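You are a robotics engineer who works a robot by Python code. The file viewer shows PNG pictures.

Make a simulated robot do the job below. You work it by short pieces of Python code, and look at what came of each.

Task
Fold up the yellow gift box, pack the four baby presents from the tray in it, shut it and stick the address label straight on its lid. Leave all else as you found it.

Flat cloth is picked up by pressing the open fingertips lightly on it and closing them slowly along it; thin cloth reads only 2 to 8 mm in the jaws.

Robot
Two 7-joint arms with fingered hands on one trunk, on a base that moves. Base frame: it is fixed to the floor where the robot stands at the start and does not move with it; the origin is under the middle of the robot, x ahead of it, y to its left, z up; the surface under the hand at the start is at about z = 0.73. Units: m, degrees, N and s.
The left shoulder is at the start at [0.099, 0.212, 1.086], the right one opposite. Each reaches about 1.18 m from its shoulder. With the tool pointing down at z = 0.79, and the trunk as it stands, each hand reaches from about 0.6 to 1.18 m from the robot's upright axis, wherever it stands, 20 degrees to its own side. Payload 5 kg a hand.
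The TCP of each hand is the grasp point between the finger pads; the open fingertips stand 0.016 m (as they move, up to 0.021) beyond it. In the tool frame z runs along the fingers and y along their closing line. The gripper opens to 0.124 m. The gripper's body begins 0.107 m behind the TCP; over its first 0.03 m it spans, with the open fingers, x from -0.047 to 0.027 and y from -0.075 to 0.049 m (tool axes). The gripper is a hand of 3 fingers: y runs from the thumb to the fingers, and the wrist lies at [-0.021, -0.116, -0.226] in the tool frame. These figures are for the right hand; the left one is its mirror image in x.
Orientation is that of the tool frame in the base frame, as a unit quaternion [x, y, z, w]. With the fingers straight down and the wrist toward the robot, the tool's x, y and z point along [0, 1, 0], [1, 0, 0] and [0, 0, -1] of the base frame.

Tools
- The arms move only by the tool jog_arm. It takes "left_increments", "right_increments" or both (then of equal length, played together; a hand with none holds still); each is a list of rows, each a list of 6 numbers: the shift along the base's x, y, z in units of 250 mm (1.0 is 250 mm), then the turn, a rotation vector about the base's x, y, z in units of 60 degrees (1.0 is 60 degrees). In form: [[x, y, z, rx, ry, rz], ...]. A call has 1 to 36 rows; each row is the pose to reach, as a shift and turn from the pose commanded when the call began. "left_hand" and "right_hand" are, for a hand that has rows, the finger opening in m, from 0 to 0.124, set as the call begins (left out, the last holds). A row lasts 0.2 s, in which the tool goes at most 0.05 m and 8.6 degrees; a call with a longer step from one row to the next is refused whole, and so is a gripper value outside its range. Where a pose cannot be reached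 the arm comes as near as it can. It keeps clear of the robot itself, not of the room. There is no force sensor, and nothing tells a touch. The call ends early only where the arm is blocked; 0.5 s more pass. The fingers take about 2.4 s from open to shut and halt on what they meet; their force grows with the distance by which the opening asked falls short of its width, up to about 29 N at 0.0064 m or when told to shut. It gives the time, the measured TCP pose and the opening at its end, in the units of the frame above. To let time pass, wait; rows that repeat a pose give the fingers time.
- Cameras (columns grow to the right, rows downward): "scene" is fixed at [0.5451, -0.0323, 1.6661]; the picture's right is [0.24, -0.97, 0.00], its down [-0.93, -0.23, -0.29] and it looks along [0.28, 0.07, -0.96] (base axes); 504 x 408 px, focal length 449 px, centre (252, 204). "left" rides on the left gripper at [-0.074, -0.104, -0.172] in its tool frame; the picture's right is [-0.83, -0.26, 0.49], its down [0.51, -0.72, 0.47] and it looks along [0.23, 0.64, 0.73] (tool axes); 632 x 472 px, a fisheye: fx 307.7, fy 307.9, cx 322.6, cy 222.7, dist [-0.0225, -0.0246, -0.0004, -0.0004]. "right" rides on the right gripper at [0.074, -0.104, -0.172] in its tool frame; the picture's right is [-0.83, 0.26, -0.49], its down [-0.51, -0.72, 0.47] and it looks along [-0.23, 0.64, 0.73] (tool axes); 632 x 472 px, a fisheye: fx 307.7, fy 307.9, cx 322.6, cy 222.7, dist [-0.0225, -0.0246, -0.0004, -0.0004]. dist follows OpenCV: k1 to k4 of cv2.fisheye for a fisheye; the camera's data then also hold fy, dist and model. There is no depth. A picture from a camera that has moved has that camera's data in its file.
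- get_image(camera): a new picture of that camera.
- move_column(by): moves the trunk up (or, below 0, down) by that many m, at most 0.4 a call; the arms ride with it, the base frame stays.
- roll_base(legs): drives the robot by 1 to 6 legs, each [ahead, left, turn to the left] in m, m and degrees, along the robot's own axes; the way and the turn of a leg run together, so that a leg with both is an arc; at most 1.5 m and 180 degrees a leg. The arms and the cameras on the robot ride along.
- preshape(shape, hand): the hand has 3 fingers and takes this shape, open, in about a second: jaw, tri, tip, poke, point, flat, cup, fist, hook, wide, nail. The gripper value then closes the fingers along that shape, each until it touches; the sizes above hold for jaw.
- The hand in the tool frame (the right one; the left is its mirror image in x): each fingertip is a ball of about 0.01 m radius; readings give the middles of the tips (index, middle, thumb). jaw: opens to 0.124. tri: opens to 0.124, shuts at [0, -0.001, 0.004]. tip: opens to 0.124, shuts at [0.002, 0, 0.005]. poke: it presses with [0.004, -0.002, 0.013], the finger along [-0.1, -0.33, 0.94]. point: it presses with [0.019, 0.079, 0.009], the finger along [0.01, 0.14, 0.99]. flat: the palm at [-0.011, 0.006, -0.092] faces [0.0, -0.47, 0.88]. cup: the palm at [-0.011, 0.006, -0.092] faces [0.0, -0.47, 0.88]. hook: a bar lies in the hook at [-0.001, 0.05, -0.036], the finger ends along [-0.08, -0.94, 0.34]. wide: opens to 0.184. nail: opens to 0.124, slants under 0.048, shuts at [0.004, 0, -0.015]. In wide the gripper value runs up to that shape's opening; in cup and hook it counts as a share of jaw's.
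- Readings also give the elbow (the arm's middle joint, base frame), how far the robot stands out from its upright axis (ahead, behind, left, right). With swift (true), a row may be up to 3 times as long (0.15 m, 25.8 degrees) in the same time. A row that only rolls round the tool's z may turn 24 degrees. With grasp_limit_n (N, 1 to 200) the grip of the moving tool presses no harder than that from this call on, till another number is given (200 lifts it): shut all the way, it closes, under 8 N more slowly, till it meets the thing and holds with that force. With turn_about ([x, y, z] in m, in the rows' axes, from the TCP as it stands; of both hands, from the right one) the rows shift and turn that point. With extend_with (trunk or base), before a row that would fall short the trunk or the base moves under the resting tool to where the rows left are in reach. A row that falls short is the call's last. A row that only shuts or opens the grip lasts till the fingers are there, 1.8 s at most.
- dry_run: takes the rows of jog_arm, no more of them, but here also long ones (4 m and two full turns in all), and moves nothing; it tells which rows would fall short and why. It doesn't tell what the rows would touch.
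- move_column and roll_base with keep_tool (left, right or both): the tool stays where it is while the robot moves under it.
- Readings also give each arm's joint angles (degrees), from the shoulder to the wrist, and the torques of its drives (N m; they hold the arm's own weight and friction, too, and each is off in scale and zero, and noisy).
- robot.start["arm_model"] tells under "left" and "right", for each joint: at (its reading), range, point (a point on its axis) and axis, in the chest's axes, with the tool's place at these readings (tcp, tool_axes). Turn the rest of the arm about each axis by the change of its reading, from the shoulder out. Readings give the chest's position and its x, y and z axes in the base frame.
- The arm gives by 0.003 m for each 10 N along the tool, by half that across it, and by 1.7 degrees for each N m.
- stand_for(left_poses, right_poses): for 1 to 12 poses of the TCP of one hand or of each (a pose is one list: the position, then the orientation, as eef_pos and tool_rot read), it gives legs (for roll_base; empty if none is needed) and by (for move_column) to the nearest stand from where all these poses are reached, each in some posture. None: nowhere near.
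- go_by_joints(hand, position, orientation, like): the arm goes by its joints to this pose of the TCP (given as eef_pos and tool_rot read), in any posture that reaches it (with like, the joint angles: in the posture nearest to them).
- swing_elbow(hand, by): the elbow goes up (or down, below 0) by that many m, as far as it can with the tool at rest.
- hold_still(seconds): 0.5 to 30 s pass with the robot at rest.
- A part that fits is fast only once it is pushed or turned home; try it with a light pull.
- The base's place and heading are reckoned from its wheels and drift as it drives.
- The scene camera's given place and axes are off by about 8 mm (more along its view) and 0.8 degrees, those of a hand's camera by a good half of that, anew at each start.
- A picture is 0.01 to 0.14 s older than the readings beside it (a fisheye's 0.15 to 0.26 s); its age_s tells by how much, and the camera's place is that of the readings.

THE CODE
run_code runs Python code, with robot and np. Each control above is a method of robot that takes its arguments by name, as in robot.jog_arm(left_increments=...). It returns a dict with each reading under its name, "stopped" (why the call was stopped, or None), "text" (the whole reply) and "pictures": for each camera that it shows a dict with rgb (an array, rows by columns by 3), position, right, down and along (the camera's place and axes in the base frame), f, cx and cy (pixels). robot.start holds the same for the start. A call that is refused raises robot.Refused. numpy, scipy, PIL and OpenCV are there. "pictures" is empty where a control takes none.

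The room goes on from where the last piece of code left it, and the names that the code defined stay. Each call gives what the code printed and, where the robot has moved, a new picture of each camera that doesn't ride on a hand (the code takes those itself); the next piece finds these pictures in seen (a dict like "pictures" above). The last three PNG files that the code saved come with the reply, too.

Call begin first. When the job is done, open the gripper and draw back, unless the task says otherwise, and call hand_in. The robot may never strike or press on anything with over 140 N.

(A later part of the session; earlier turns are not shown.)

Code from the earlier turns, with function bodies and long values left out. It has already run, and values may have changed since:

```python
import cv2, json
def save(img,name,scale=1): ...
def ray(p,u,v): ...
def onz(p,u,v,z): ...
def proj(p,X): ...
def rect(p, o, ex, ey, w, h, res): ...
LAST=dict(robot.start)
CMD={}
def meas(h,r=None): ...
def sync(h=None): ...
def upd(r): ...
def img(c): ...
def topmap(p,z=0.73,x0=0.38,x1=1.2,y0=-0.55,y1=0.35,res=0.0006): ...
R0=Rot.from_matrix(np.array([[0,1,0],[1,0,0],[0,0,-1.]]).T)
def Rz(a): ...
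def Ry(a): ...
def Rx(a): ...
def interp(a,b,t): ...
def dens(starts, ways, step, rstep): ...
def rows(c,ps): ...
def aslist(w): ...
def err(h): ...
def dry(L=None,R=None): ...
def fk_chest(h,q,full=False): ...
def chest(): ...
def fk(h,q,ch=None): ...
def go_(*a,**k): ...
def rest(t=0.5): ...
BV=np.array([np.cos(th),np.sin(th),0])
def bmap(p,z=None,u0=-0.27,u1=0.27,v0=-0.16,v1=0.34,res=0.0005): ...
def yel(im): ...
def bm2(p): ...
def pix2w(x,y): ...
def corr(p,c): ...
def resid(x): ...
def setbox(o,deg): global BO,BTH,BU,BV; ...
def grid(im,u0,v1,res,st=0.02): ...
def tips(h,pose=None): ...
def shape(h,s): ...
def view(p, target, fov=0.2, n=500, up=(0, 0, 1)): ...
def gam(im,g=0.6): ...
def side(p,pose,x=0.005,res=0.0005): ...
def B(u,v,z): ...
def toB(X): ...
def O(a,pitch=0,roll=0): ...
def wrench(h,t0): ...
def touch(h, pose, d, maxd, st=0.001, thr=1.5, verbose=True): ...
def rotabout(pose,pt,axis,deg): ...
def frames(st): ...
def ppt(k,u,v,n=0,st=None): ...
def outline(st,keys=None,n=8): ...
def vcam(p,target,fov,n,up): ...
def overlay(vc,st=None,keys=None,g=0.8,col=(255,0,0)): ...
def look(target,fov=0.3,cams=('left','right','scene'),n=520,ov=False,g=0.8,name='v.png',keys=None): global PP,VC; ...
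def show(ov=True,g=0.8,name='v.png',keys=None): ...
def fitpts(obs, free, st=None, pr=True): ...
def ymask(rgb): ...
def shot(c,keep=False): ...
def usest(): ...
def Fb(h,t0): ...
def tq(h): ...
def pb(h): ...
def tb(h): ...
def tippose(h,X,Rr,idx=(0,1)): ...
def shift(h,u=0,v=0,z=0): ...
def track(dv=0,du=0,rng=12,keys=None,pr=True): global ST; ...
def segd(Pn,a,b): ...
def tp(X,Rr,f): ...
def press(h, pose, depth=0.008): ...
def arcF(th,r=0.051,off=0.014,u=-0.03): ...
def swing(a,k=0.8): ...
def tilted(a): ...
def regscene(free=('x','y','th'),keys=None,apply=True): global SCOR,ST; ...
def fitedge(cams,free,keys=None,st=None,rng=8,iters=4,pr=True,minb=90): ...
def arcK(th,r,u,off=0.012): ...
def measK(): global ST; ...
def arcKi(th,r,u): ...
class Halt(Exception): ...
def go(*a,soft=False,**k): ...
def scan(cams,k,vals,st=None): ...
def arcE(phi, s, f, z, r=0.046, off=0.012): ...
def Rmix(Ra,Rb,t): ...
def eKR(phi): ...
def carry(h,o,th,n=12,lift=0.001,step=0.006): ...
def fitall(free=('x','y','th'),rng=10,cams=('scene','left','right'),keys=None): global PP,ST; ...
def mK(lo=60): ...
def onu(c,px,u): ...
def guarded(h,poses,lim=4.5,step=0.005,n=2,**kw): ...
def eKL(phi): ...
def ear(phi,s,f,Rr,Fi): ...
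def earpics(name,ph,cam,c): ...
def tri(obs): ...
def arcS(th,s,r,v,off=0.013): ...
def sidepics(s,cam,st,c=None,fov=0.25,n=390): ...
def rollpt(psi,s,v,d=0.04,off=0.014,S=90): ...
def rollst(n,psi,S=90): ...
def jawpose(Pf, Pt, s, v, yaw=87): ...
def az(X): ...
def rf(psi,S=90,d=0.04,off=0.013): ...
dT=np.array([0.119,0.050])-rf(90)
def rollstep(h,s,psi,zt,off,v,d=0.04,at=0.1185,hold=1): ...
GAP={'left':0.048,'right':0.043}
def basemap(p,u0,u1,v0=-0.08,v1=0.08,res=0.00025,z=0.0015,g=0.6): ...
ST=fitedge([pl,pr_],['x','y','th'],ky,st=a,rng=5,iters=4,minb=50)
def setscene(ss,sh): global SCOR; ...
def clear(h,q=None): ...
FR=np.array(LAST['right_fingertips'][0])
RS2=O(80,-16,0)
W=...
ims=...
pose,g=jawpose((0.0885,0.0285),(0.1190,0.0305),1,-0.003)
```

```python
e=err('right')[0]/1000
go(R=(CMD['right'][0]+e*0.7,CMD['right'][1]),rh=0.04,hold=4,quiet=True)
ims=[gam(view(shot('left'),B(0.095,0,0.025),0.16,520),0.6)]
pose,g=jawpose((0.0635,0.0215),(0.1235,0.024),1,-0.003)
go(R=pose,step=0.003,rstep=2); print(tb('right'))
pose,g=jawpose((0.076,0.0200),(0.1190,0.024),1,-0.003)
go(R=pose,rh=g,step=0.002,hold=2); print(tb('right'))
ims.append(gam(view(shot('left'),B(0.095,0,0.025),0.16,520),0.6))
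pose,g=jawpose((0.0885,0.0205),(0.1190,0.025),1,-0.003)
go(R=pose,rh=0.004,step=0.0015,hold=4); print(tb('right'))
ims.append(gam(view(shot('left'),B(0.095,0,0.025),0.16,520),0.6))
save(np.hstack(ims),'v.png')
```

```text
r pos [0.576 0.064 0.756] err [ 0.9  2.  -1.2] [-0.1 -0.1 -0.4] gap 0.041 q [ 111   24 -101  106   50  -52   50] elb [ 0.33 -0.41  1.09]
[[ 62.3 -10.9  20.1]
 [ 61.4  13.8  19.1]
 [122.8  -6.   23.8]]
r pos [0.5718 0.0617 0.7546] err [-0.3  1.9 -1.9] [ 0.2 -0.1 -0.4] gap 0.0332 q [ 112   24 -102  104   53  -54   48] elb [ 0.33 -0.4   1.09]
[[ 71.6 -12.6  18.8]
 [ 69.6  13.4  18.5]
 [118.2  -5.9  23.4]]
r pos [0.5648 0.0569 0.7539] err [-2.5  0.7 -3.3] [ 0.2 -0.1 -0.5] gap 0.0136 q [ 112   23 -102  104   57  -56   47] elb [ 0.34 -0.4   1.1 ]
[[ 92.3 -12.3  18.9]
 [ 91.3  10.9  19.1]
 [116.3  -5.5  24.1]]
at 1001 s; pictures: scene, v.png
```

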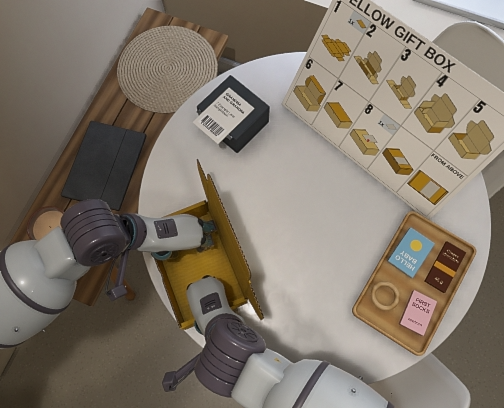

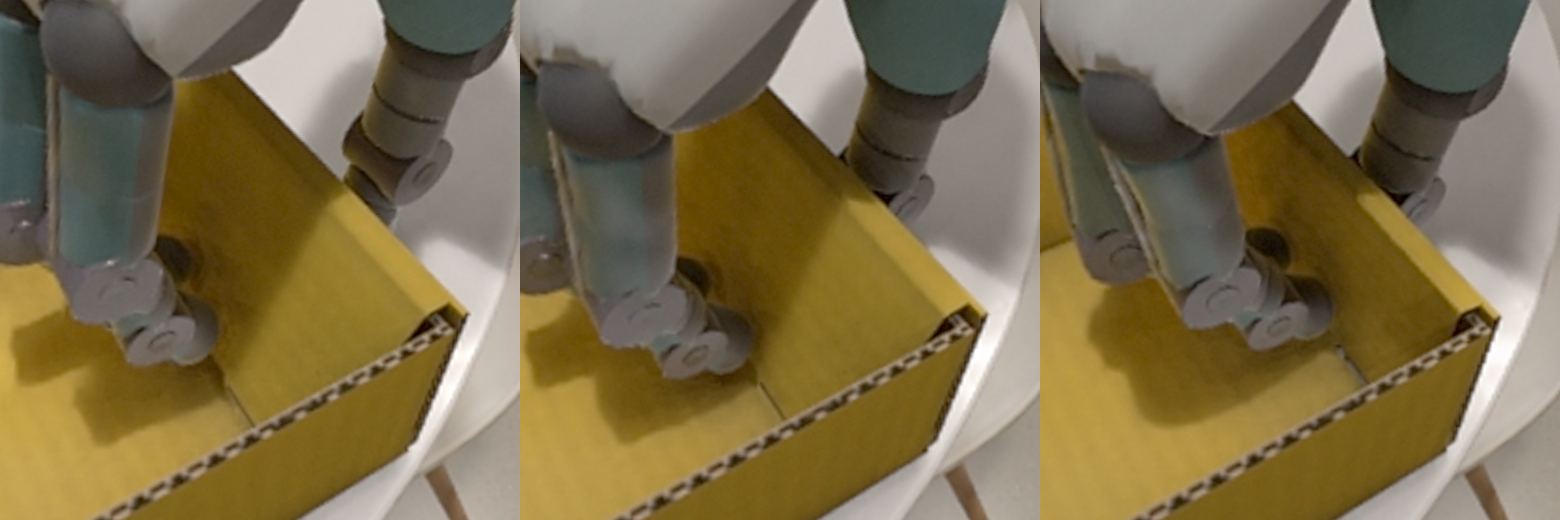

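```python
go(rh=0.04,hold=5,quiet=True,grasp_limit_n=200)
go(R=shift('right',z=0.09,v=-0.008),step=0.012,quiet=True)
go(R=(B(0.2,-0.02,0.15),O(65,5,0)),quiet=True)
go(L=shift('left',z=0.017),step=0.005,quiet=True)
go(lh=0.02,hold=4,quiet=True)
go(L=[shift('left',z=0.085,v=-0.008),(B(-0.08,-0.02,0.14),O(-5,5,0))],step=0.02); rest(1)
ST.update(SR=90,TR=90,IR=90,eKR=90,eFR=90)
fitall(('x','y','th'),rng=5,keys=['SL','SR','F','TL','TR'])
ST['K']=scan([PP['scene'],PP['right']],'K',np.arange(75,100,1.)); print(ST['K'])
save(np.hstack([basemap(PP['left'],0.05,0.13),basemap(PP['right'],-0.13,-0.05),basemap(PP['scene'],-0.13,0.13)[:,:1040]]),'w.png')
look(B(0,0,0.05),[0.35,0.4,0.4],ov=True)
```

```text
l pos [0.7073 0.1773 0.8689] err [ 2.8 -1.3 -1.1] [-0.2 -0.2  0.1] gap 0.0203 q [ 74  44 -29  98  68 -84 -16] elb [0.35 0.52 0.94]
{'x': 0.6545, 'y': 0.1157, 'th': -53.6642} n 355 mad 0.51
87.0
at 1014 s; pictures: scene, w.png, v.png
```

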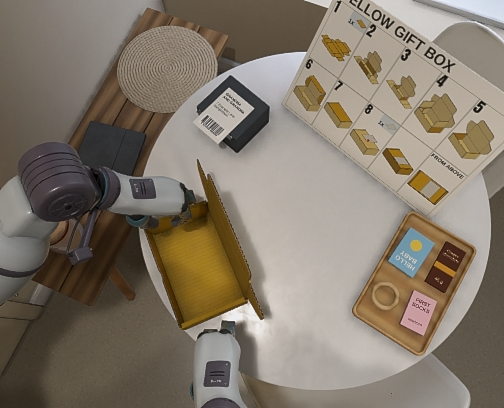

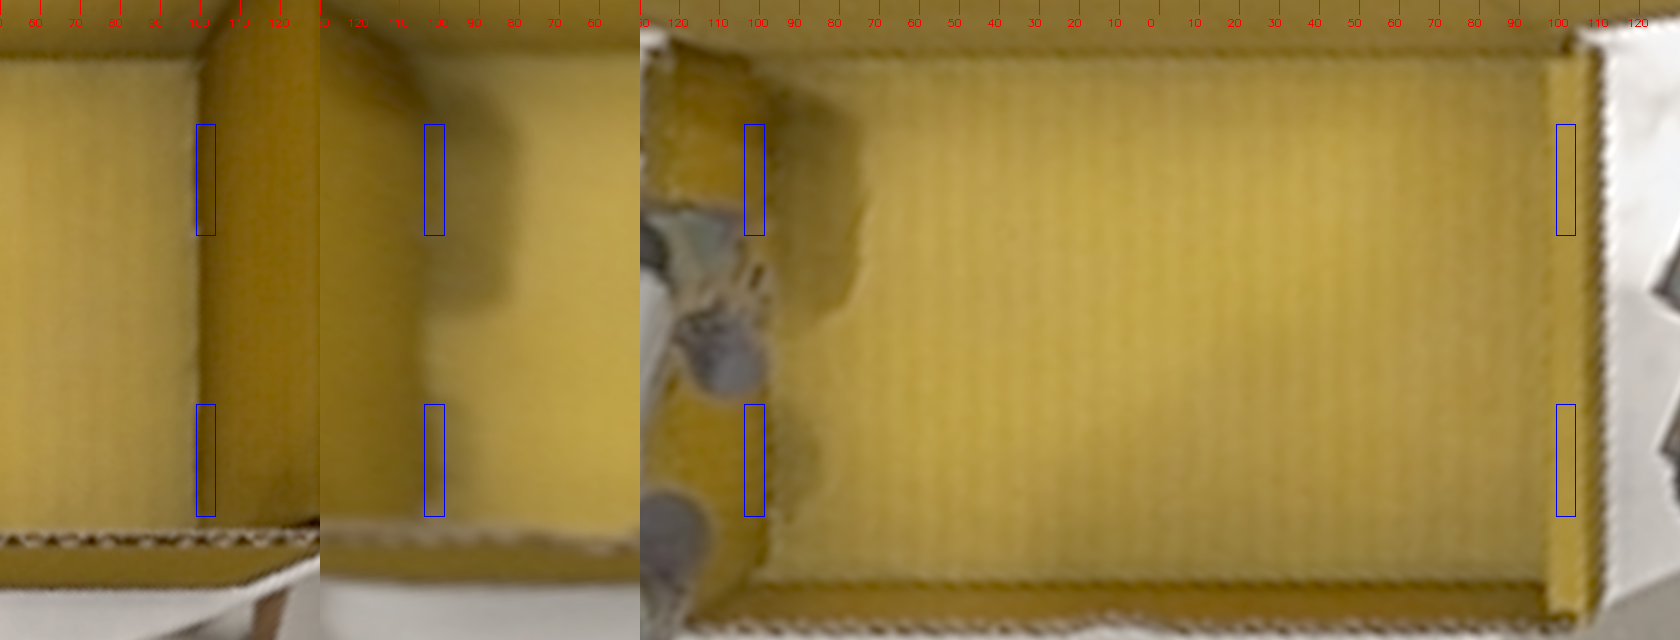

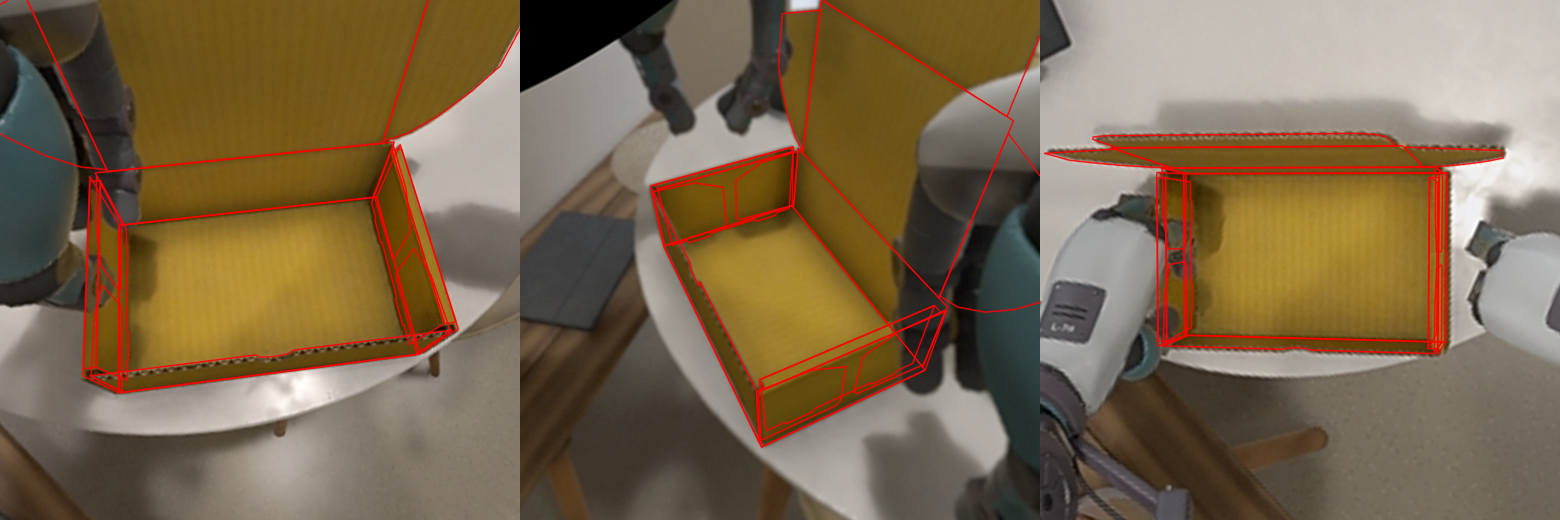

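```python
go(R=([0.56,-0.27,0.97],Rz(20)*R0))
go(L=[(B(0.0,-0.069,0.125),O(3,0,0))],lh=0.04)
go(L=(B(0.0,-0.068,0.036),O(3,0)),step=0.012,quiet=True)
go(lh=0.0,grasp_limit_n=18,hold=4); print(tb('left'))
carry('left',(0.66,0.02),-14,n=16); print(clear('left'))
go(lh=0.04,hold=4,quiet=True,grasp_limit_n=200)
go(L=shift('left',z=0.09),step=0.015,quiet=True)
go(L=(B(-0.17,-0.06,0.17),O(-25,0,0)))
fitall(cams=('scene',),rng=10,keys=['SR','F','SL','TL','TR','K'])
look(B(0,0,0.05),[0.35,0.4,0.4],ov=True)
```

```text
r pos [ 0.5612 -0.2682  0.9666] err [ 1.2  1.8 -3.4] [ 0.  0. -0.] gap 0.0398 q [125  61 -94 115  75 -55  28] elb [ 0.11 -0.6   1.2 ]
l pos [0.6133 0.1724 0.8533] err [-0.3  1.1 -1.7] [0.1 0.1 0.2] gap 0.0392 q [ 60  50 -24 117  62 -76   0] elb [0.27 0.57 0.92]
l pos [0.6148 0.1703 0.7638] err [ 0.6 -0.2 -2.2] [-0.1  0.2  0.2] gap 0.0 q [ 53  49 -26 113  57 -69  -3] elb [0.25 0.57 0.89]
[[  8.7 -62.9  29.2]
 [-15.6 -62.2  28.7]
 [  0.5 -79.7  30.5]]
l pos [0.5958 0.0357 0.7659] err [ 1.8 -0.8 -0.1] [-0.2 -0.1 -0. ] gap 0.0 q [ 56  28 -34 118  15 -92  42] elb [0.27 0.42 0.8 ]
('table', 0.12)
l pos [0.6442 0.2009 0.8999] err [ 1.3  1.4 -0.1] [-0.1 -0.2  0.3] gap 0.0404 q [ 60  45 -15 116  55 -86   6] elb [0.28 0.54 0.9 ]
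{'x': 0.658, 'y': 0.0156, 'th': -14.5802} n 190 mad 0.41
at 1035 s; pictures: scene, v.png
```

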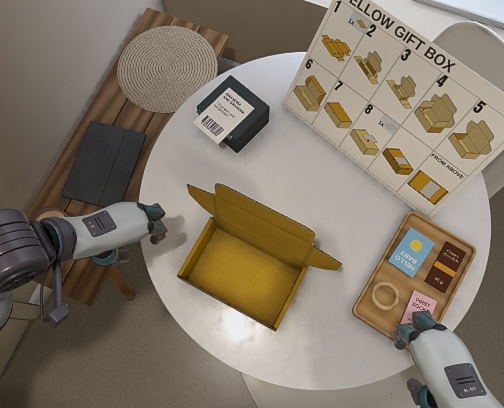

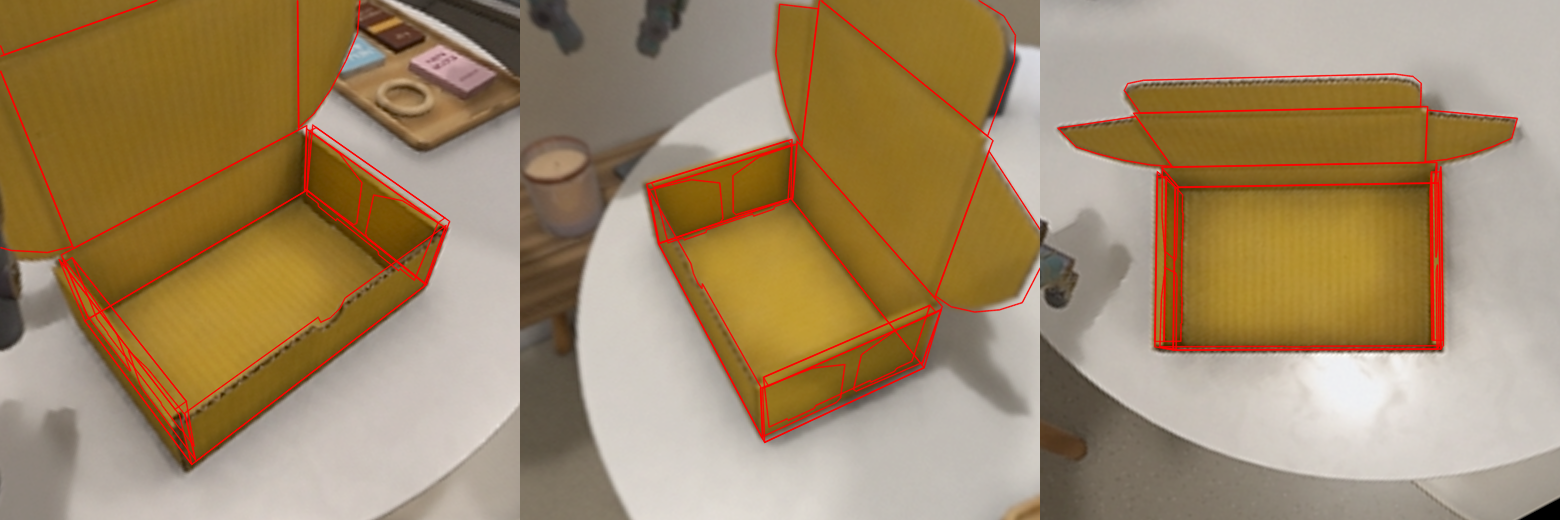

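```python
go(R=([0.54,-0.30,1.04],Rz(10)*R0),quiet=True)
r=upd(robot.roll_base(legs=[[0.10,-0.055,9]])); sync(); print(LAST['robot x, y, heading'],r['stopped'],meas('left')[0],meas('right')[0],clear('left'),clear('right'))
go(L=(B(-0.17,-0.04,0.15),O(-25,5,0)),R=(B(0.19,-0.03,0.15),O(35,8,0))); rest()
pl,pr_,ps=shot('left'),shot('right'),shot('scene')
ky=['SR','F','SL','K','lid','wL','wR']
a=fitedge([pr_],['x','y','th'],ky,rng=10,iters=6,minb=50); b=fitedge([pl],['x','y','th'],ky,rng=10,iters=6,minb=50); c=fitedge([ps],['x','y','th'],ky,rng=8,iters=6,minb=50)
TR=[]
for T_ in [([0.70,-0.33,0.89],Rz(-15)*Ry(10)*R0),([0.80,-0.44,0.87],Rz(-5)*Ry(10)*R0)]:
    go(R=[([0.60,-0.30,0.92],Rz(5)*Ry(8)*R0),T_] if not TR else T_); rest(); TR.append(shot('right'))
TR.append(shot('scene'))
save(np.hstack([TR[0]['rgb'],TR[1]['rgb']]),'v.png',1.3)
```

```text
[-0.0107, 0.0015, -3.0] None [0.7073 0.2472 0.8998] [ 0.6821 -0.2615  1.0387] ('wall', 0.124) ('board', 0.295)
l pos [0.6631 0.1875 0.8801] err [ 1.  -2.7  0.1] [ 0.  -0.2  0. ] gap 0.0404 q [ 61  43 -21 119  57 -90   4] elb [0.31 0.52 0.9 ]
r pos [ 0.5821 -0.1614  0.8799] err [ 0.9 -0.7 -0.1] [ 0.1 -0.2 -0.1] gap 0.0398 q [119  57 -98 130  59 -66  56] elb [ 0.33 -0.61  1.17]
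{'x': 0.6593, 'y': 0.0156, 'th': -14.5491} n 155 mad 0.17
{'x': 0.6589, 'y': 0.0188, 'th': -14.513} n 146 mad 0.23
{'x': 0.6574, 'y': 0.016, 'th': -14.7437} n 197 mad 0.45
r pos [ 0.7012 -0.3306  0.8878] err [ 1.2 -0.6 -2.2] [ 0.1  0.4 -0.2] gap 0.0398 q [121  61 -97 111  63 -72  68] elb [ 0.3  -0.63  1.18]
r pos [ 0.802  -0.4405  0.8696] err [ 2.  -0.5 -0.4] [0.2 0.1 0.3] gap 0.0398 q [118  59 -96  88  73 -60  36] elb [ 0.32 -0.62  1.17]
at 1046 s; pictures: scene, v.png
```

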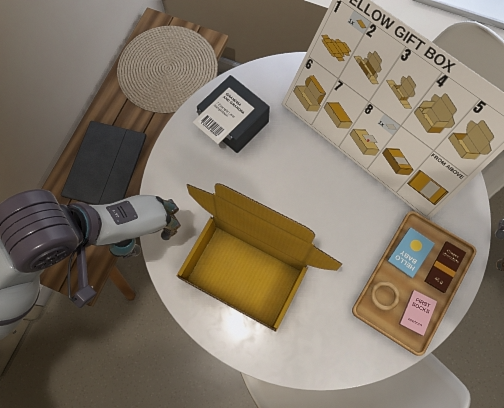

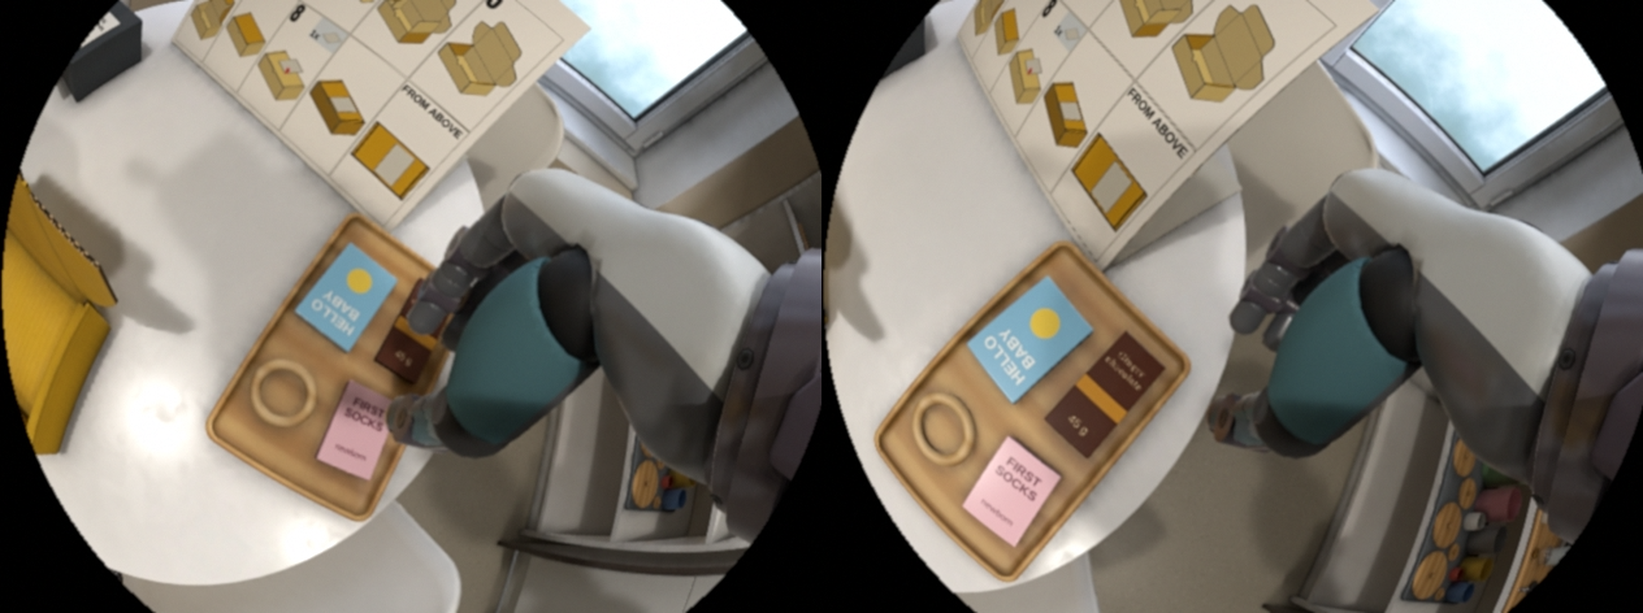

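```python
ST.update(x=0.6591,y=0.017,th=-14.53); setscene(c,ST); usest()
TR[2]=shot('scene')
def ncc(a,b):
    a=a.astype(float)-a.mean((0,1)); b=b.astype(float)-b.mean((0,1)); return (a*b).sum()/np.sqrt((a*a).sum()*(b*b).sum())
for name,px,w in [('blue',(1030,340),0.04),('pink',(1012,490),0.035),('choc',(1103,395),0.03),('ring',(944,428),0.07),]:
    zs=np.arange(0.73,0.79,0.001); sc=[]
    for z in zs:
        X=onz(TR[1],px[0]/1.3-632,px[1]/1.3,z); I=[rect(p,X+[w/2,w/2,0],[0,-1,0],[-1,0,0],w,w,0.0007) for p in TR]
        sc.append((ncc(I[0],I[1]),ncc(I[1],I[2])))
    sc=np.array(sc); print(name,zs[sc.argmax(0)].round(4),sc.max(0).round(2))
def wmap(p,z,x0,x1,y0,y1,res=0.0005,st=0.02):
    im=rect(p,[x1,y1,z],[0,-1,0],[-1,0,0],y1-y0+1e-9,x1-x0+1e-9,res).copy()
    for x in np.arange(np.ceil(x0/st)*st,x1,st):
        cv2.putText(im,'%d'%round(x*1000),(2,int((x1-x)/res)+4),0,0.35,(255,0,0),1)
        for y in np.arange(np.ceil(y0/st)*st,y1,st): cv2.drawMarker(im,(int((y1-y)/res),int((x1-x)/res)),(0,0,255),cv2.MARKER_CROSS,4,1)
    for y in np.arange(np.ceil(y0/st)*st,y1,st): cv2.putText(im,'%d'%round(y*1000),(int((y1-y)/res)-14,10),0,0.33,(255,0,0),1)
    return im
save(np.hstack([wmap(p,0.75,0.57,0.89,-0.46,-0.19) for p in TR]),'v.png')
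```

```text
[-0.0036 -0.0021  0.    ]
blue [0.745 0.743] [0.97 0.92]
pink [0.746 0.742] [0.75 0.76]
choc [0.743 0.732] [0.51 0.99]
ring [0.742 0.74 ] [0.75 0.56]
at 1046 s; pictures: v.png
```

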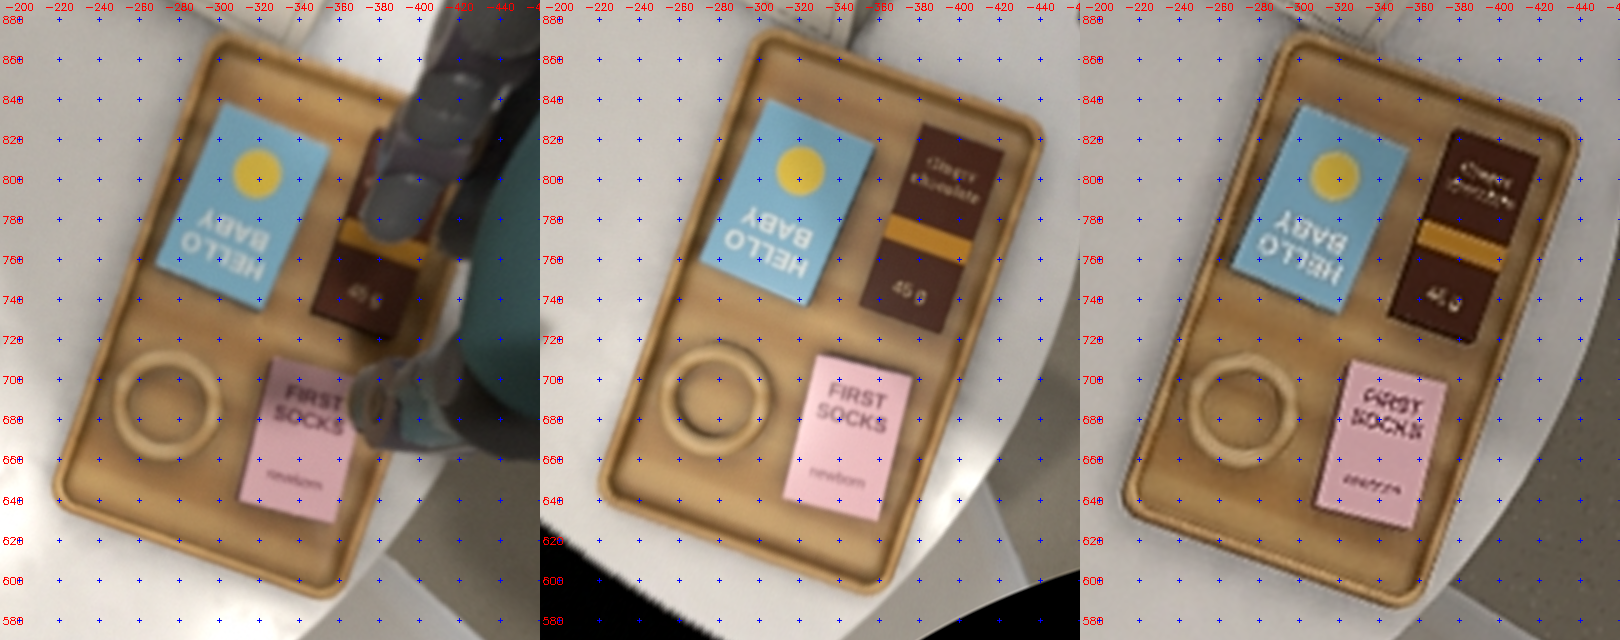

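```python
go(R=([0.74,-0.52,0.92],Rz(-10)*Ry(5)*R0),quiet=True)
go(L=[(B(-0.05,-0.10,0.14),O(-10,0,0)),([0.57,-0.13,0.86],Rz(-35)*Ry(-25)*R0)],lh=0.0); rest(); TL_=[shot('left')]
go(L=([0.66,-0.235,0.85],Rz(-35)*Ry(0)*R0)); rest(); TL_.append(shot('left'))
save(np.hstack([gam(view(TL_[0],[0.73,-0.33,0.745],0.3,750),0.8),gam(view(TL_[1],[0.73,-0.33,0.745],0.3,750),0.8)]),'v.png')
```

```text
l pos [ 0.5714 -0.1305  0.8604] err [ 1.4 -0.5  0.4] [ 0.3  0.3 -0. ] gap 0.0 q [ 53  20 -47 134   6 -75  29] elb [0.28 0.34 0.77]
l pos [ 0.6608 -0.2369  0.8519] err [ 0.8 -1.9  1.9] [0.3 0.3 0. ] gap 0.0 q [ 76   5 -52 104  24 -92  31] elb [0.44 0.21 0.86]
at 1053 s; pictures: scene, v.png
```

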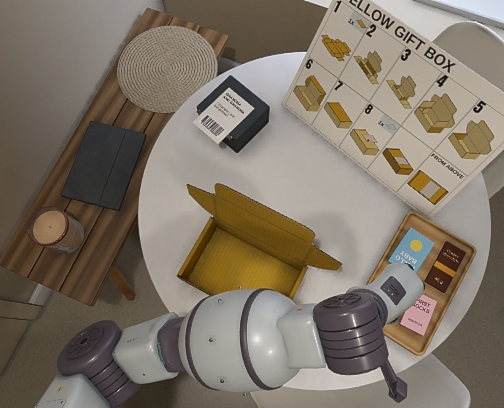

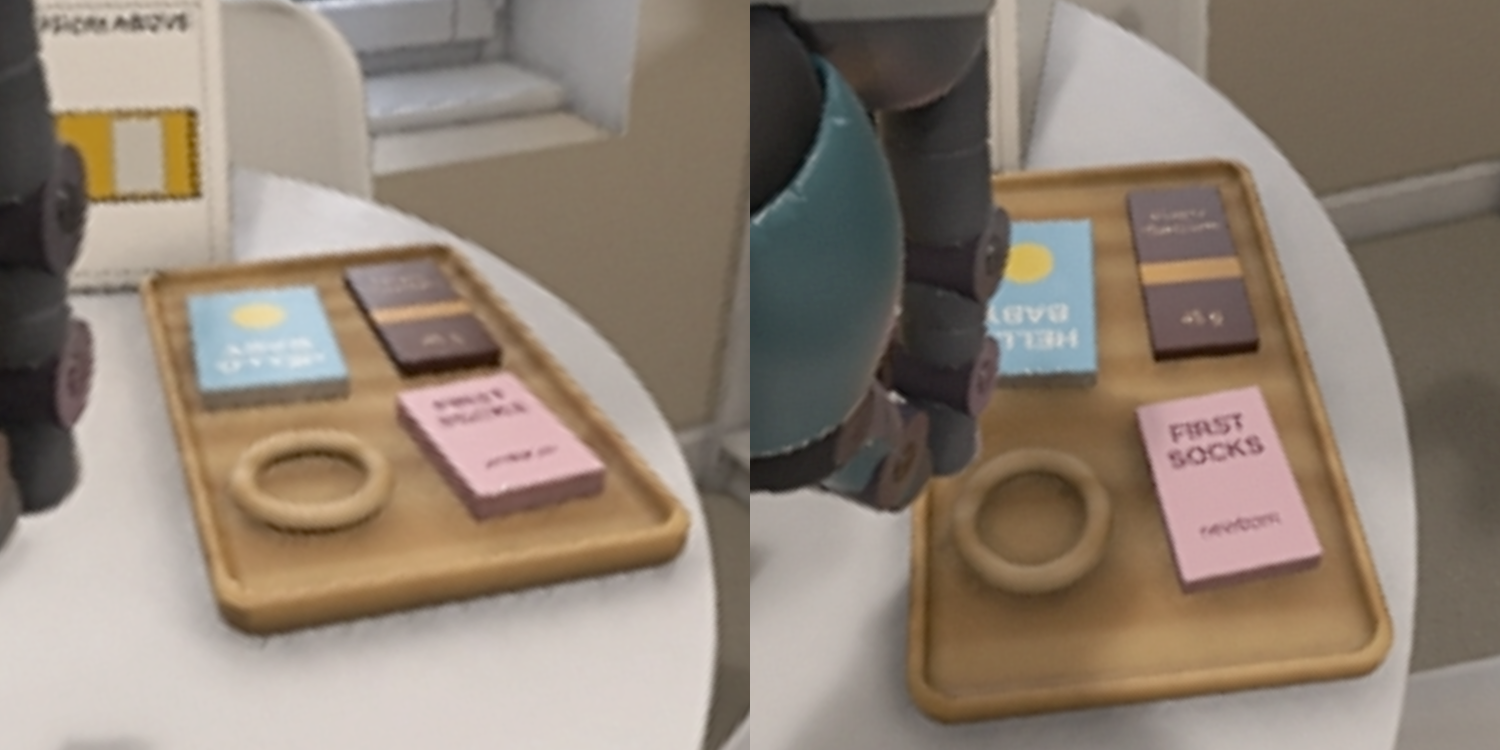

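```python
go(L=[([0.57,-0.13,0.88],Rz(-35)*Ry(-10)*R0),(B(-0.05,-0.10,0.15),O(-10,0,0)),(B(-0.19,-0.05,0.14),O(-30,5,0))],lh=0.03)
def mp(px,py,z): 
    X=np.array([0.89-py*0.0005,-0.19-(px-540)*0.0005,0.75]); c=TR[1]['position']; return c+(X-c)*(z-c[2])/(0.75-c[2])
IT={}
for n,cs,z in [('blue',[(767,99),(875,141),(808,305),(699,262)],0.744),('choc',[(922,122),(1005,149),(941,333),(860,305)],0.743),('pink',[(817,353),(913,375),(878,521),(782,498)],0.746)]:
    X=np.array([mp(*c,z) for c in cs]); d=(X[0]+X[1]-X[2]-X[3])/2
    IT[n]=dict(c=X.mean(0),yaw=np.degrees(np.arctan2(d[1],d[0])),L=np.linalg.norm(d),W=np.linalg.norm(X[0]+X[3]-X[1]-X[2])/2); print(n,IT[n])
IT['ring']=dict(c=mp(715,398,0.741),yaw=-18,L=0.057,W=0.057); print(IT['ring'])
def above(n,z,dx=-0.003):
    it=IT[n]; Rr=Rz(it['yaw'])*R0; c=it['c'].copy(); c[2]=z; return (c-Rr.apply([dx*0,0,0]),Rr)
go(R=[([0.72,-0.38,0.88],Rz(-18)*R0),above('blue',0.81)],rh=0.096); print(LAST['right_fingertips'],clear('right'))
go(R=above('blue',0.766),step=0.01); print(clear('right'),tips('right'))
look(np.r_[IT['blue']['c'][:2],0.75],[0.2,0.3],cams=('right','scene'),n=600)
```

```text
l pos [0.6604 0.2141 0.8689] err [ 2.   0.6 -1.1] [ 0.  -0.1  0. ] gap 0.0305 q [ 65  53 -29 118  66 -80   1] elb [0.3  0.57 0.95]
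blue {'c': array([ 0.7902, -0.3127,  0.744 ]), 'yaw': np.float64(-22.432990922125395), 'L': np.float64(0.09017448498689207), 'W': np.float64(0.05940420625897022)}
choc {'c': array([ 0.7774, -0.3865,  0.743 ]), 'yaw': np.float64(-18.94858915778454), 'L': np.float64(0.09922271962163054), 'W': np.float64(0.04423205983094908)}
pink {'c': array([ 0.6708, -0.3435,  0.746 ]), 'yaw': np.float64(-13.525516659276624), 'L': np.float64(0.07580192990978217), 'W': np.float64(0.04994427320928722)}
{'c': array([ 0.6898, -0.275 ,  0.741 ]), 'yaw': -18, 'L': 0.057, 'W': 0.057}
r pos [ 0.7908 -0.3125  0.8091] err [ 0.6  0.2 -0.9] [ 0.2 -0.   0.3] gap 0.0941 q [114  52 -98 102  45 -68  82] elb [ 0.36 -0.58  1.14]
[[0.0076, 0.0567, 0.0046], [-0.016, 0.0569, 0.0049], [-0.0002, -0.059, 0.0027]] ('board', 0.098)
r pos [ 0.7913 -0.3131  0.7641] err [ 1.1 -0.4 -1.9] [0.1 0.1 0.3] gap 0.0941 q [111  51 -99 100  42 -65  84] elb [ 0.37 -0.58  1.12]
('board', 0.082) [[ 0.8467 -0.3275  0.7594]
 [ 0.8379 -0.3494  0.7591]
 [ 0.7366 -0.291   0.7615]]
at 1061 s; pictures: scene, v.png
```

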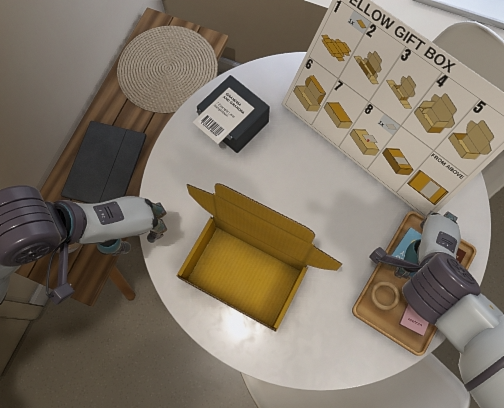

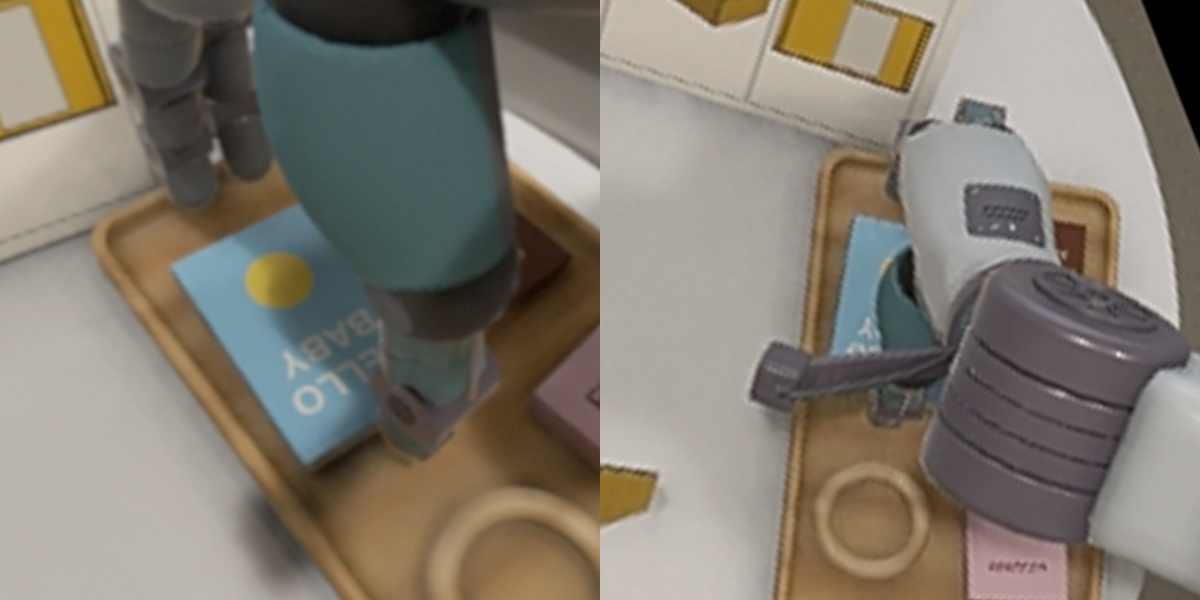

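```python
go(rh=0.101,hold=2,quiet=True)
p_=above('blue',0.759); p_=(p_[0]-[0.001,0,0],Rz(IT['blue']['yaw'])*Ry(-0.8)*R0)
touch('right',p_,[0,0,-1],0.014,0.0015,0.3); print(tips('right'))
```

```text
0.0015 lag -1.6 F [ 0.1 -1.7  1.9] df 0.0 [287.1 208.8  25.9]
0.0030 lag -0.2 F [ 0.7 -0.8  3. ] df 0.0 [287.9 208.3  25.8]
0.0045 lag -2.0 F [ 1.8 -0.5 -0.1] df 0.0 [287.1 209.3  22.5]
0.0060 lag 0.2 F [ 2.1 -1.1  0.7] df 0.0 [287.2 208.8  23.2]
0.0075 lag 0.3 F [ 7.3 -0.7 -2.8] df 0.0 [286.6 208.7  21.8]
0.0090 lag 1.5 F [ 1.7 -0.9  4.3] df 0.0 [286.6 208.7  21.5]
[[ 0.8482 -0.3283  0.7466]
 [ 0.8389 -0.3498  0.7472]
 [ 0.7319 -0.2889  0.7481]]
at 1066 s; pictures: scene
```

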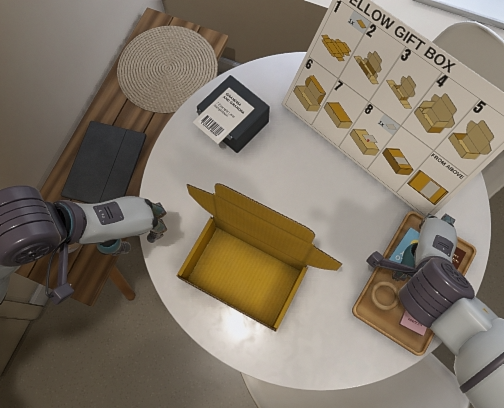

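```python
go(R=shift('right',z=0.001),quiet=True)
go(rh=0.07,grasp_limit_n=8,hold=5); print(LAST['right_fingertips'])
go(R=shift('right',z=0.02),step=0.004)
look(np.r_[IT['blue']['c'][:2],0.76],[0.2,0.2],cams=('right','left'),n=600)
```

```text
r pos [ 0.789  -0.3123  0.7522] err [-0.2  0.4  1.2] [0.  0.1 0.4] gap 0.0865 q [109  51 -99 100  40 -65  85] elb [ 0.36 -0.58  1.11]
[[0.0075, 0.0516, 0.0057], [-0.0151, 0.0519, 0.0055], [0.0003, -0.0556, 0.0049]]
r pos [ 0.7903 -0.3123  0.7704] err [ 1.1  0.4 -0.6] [0.1 0.  0.4] gap 0.0866 q [ 112   51 -100  101   41  -66   84] elb [ 0.36 -0.58  1.12]
at 1069 s; pictures: scene, v.png
```

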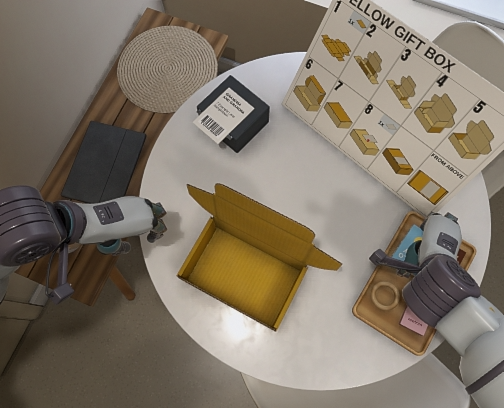

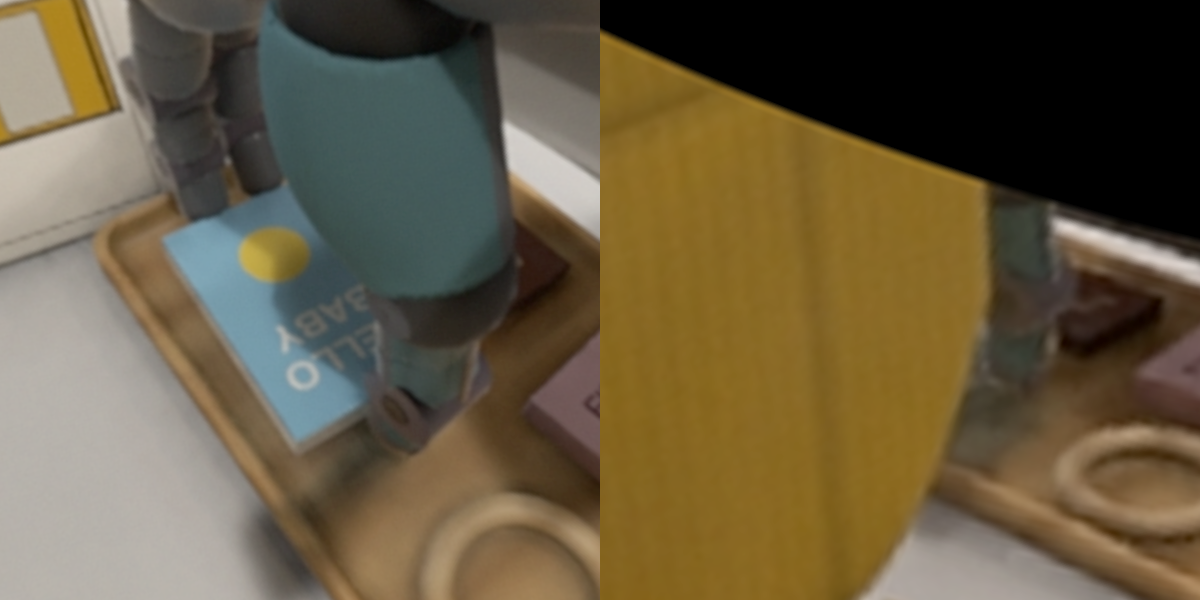

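```python
def tobox(u,v,a=85):
    go(R=shift('right',z=0.86-CMD['right'][0][2]),step=0.012,quiet=True)
    go(R=[(B(0.27,0.03,0.13),O(25,0,0)),(B(0.20,-0.03,0.125),O(55,0,0)),(B(0.10,-0.015,0.115),O(78,0,0)),(B(u,v-0.01,0.11),O(a,0,0))],step=0.02,rstep=4)
    go(R=(B(u,v,0.085),O(a,0,0)),step=0.01,quiet=True)
tobox(0.008,0.022)
go(R=(B(0.008,0.022,0.035),O(85,0,0)),step=0.008)
look(B(0,0.0,0.03),[0.25,0.25,0.35])
```

```text
r pos [0.6698 0.0067 0.8393] err [ 1.1  0.5 -0.7] [0.  0.1 0.1] gap 0.0841 q [ 120   37 -103  106   88  -41   -5] elb [ 0.45 -0.49  1.17]
r pos [0.6807 0.0036 0.7642] err [ 2.3 -0.1 -0.8] [ 0.1 -0.  -0.1] gap 0.0859 q [ 114   35 -104  102   85  -36   -8] elb [ 0.46 -0.48  1.12]
at 1080 s; pictures: scene, v.png
```

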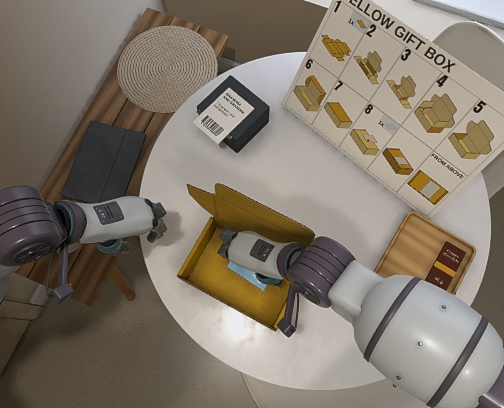

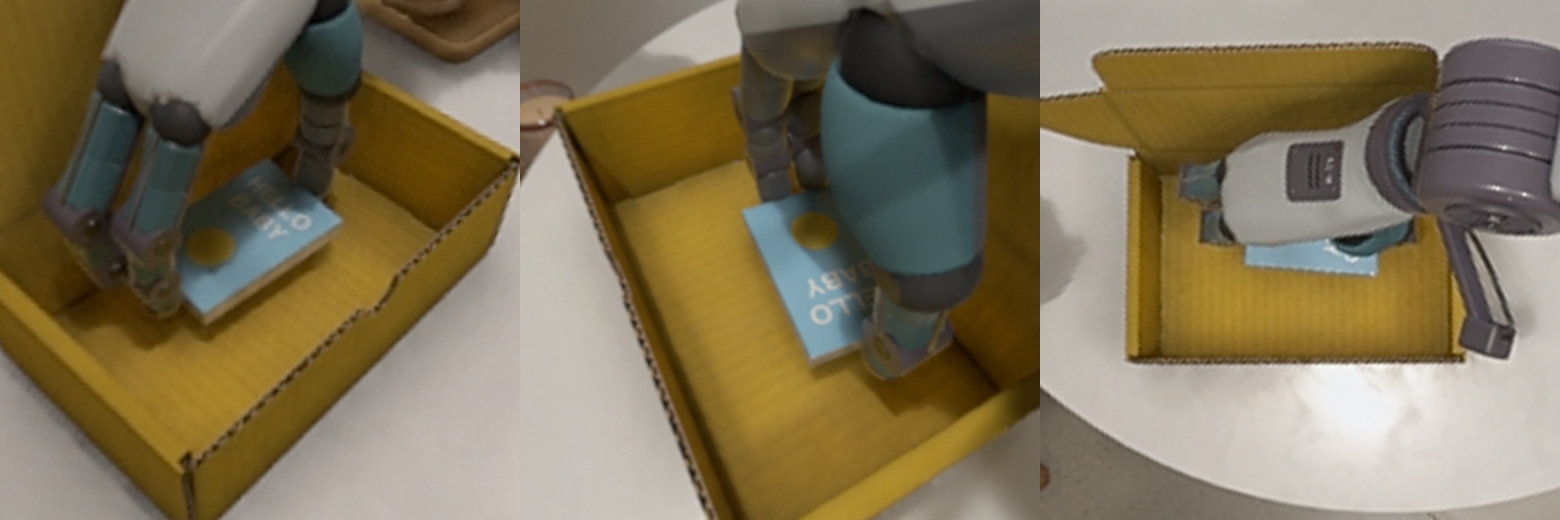

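```python
go(R=(B(0.008,0.024,0.0205),O(86,0,0)),step=0.004)
go(rh=0.099,hold=3,quiet=True)
def outbox():
    go(R=shift('right',z=0.03),step=0.008,quiet=True)
    go(R=[shift('right',z=0.06,v=-0.012),(B(0.10,-0.02,0.125),O(75,0,0)),(B(0.21,-0.04,0.13),O(50,0,0)),(B(0.28,0.03,0.13),O(20,0,0))],step=0.025,quiet=True)
outbox()
def pick(n,g,grip=8,dx=0.0):
    go(R=above(n,0.81),rh=g,quiet=True)
    p_=above(n,0.759); p_=(p_[0]+p_[1].apply([0,dx,0]),Rz(IT[n]['yaw'])*Ry(-0.8)*R0)
    go(R=(p_[0]+[0,0,0.006],p_[1]),step=0.01); print(clear('right'))
    return p_
p_=pick('pink',0.088)
look(np.r_[IT['pink']['c'][:2],0.75],[0.2,0.6],cams=('right','scene'),n=600)
```

```text
r pos [0.6811 0.0021 0.7492] err [ 0.8 -1.1 -1.3] [0.  0.1 0. ] gap 0.0846 q [ 113   35 -104  100   86  -36  -11] elb [ 0.46 -0.48  1.11]
r pos [ 0.6718 -0.3435  0.7641] err [ 1.  -0.  -0.9] [-0.1 -0.2  0.2] gap 0.0897 q [ 110   65 -102  117   35  -61   81] elb [ 0.26 -0.64  1.13]
('table', 0.122)
at 1091 s; pictures: scene, v.png
```

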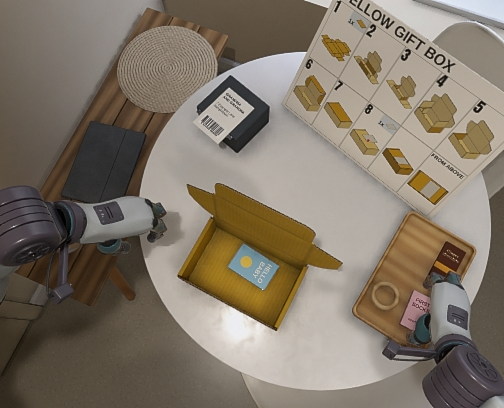

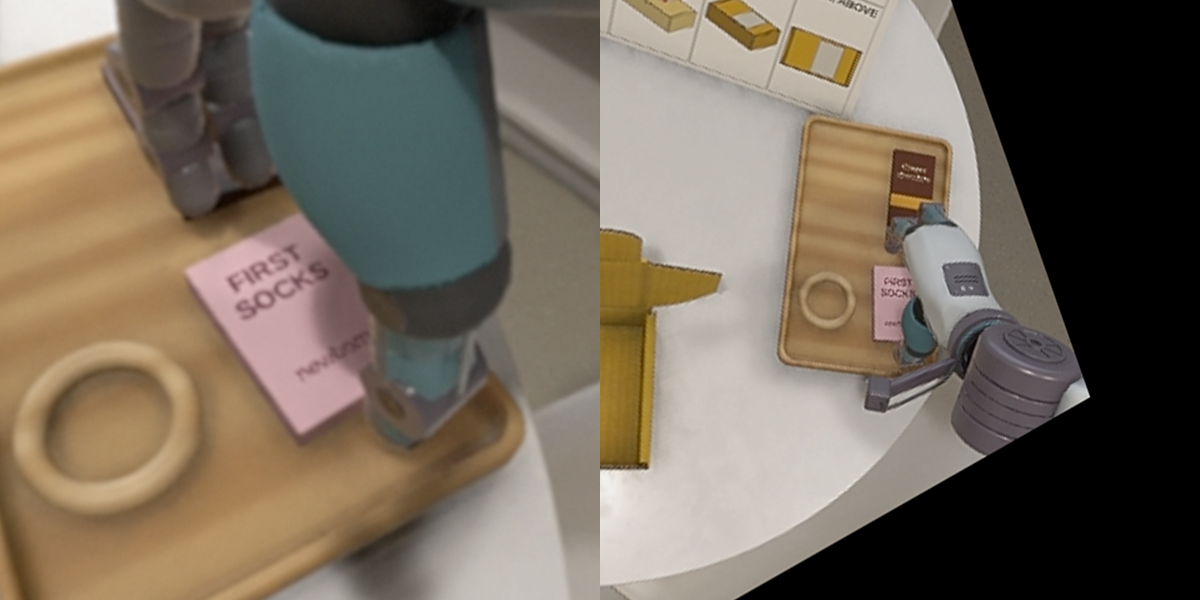

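```python
go(rh=0.084,hold=2,quiet=True)
def grab(p_,g,grip=8):
    s=touch('right',p_,[0,0,-1],0.012,0.0015,0.9,verbose=False); print('touch',s,tips('right')[:,2])
    go(R=shift('right',z=0.001),quiet=True)
    go(rh=g,grasp_limit_n=grip,hold=5); print(LAST['right_fingertips'])
    go(R=shift('right',z=0.02),step=0.004)
grab((p_[0]-[0.001,0,0],p_[1]),0.055)
look(np.r_[IT['pink']['c'][:2],0.76],[0.2,0.4],cams=('right','scene'),n=520)
```

```text
touch 0.0075 [0.7495 0.7489 0.7489]
r pos [ 0.6715 -0.3434  0.7526] err [1.7 0.1 0.1] [-0.1  0.1  0.1] gap 0.0697 q [ 110   65 -104  117   34  -60   83] elb [ 0.27 -0.64  1.13]
[[0.009, 0.044, 0.0048], [-0.0167, 0.0453, 0.0049], [-0.0001, -0.0455, 0.0038]]
r pos [ 0.6706 -0.3445  0.7723] err [ 0.8 -1.  -0.2] [ 0.  -0.1  0.1] gap 0.0698 q [ 111   66 -103  118   36  -62   81] elb [ 0.26 -0.64  1.13]
at 1099 s; pictures: scene, v.png
```

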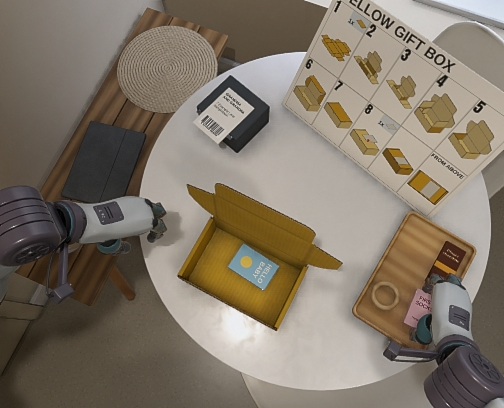

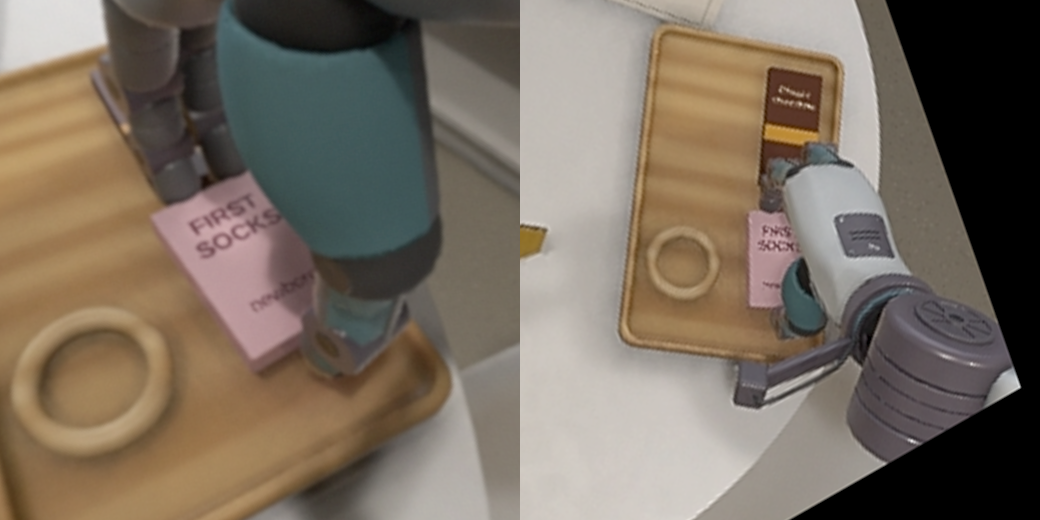

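```python
s=shot('scene'); ST=fitedge([s],['x','y','th'],['SR','F','SL','TL','TR'],rng=5,minb=50); usest()
tobox(0.008,-0.028,88)
go(R=[(B(0.008,-0.031,0.06),O(88,0,0)),(B(0.008,-0.0345,0.035),O(88,0,0))],step=0.008,quiet=True)
ims=[gam(view(shot('left'),B(0,0,0.02),0.25,520))]
go(R=(B(0.008,-0.0345,0.0225),O(88,0,0)),step=0.004)
go(R=(B(0.008,-0.024,0.0215),O(89,0,0)),step=0.003)
go(rh=0.085,hold=3,quiet=True)
ims.append(gam(view(shot('left'),B(0,0,0.02),0.25,520)))
outbox()
ims.append(gam(view(shot('scene'),B(0,0,0.02),0.3,520,BV)))
save(np.hstack(ims),'v.png')
```

```text
{'x': 0.6604, 'y': 0.016, 'th': -13.8228} n 186 mad 0.41
r pos [0.6236 0.0179 0.839 ] err [ 2.   0.6 -1. ] [-0.1 -0.1  0.1] gap 0.0698 q [ 120   38 -103  112   85  -40   -3] elb [ 0.45 -0.5   1.16]
r pos [0.625  0.0156 0.7511] err [ 0.  -0.8 -1.4] [-0.  -0.1  0.2] gap 0.0695 q [ 114   36 -107  108   80  -35   -4] elb [ 0.45 -0.49  1.12]
r pos [0.635  0.0132 0.7517] err [-0.2 -0.7  0.2] [ 0.2 -0.1  0.2] gap 0.07 q [ 114   36 -106  106   83  -35   -8] elb [ 0.46 -0.49  1.12]
at 1119 s; pictures: scene, v.png
```

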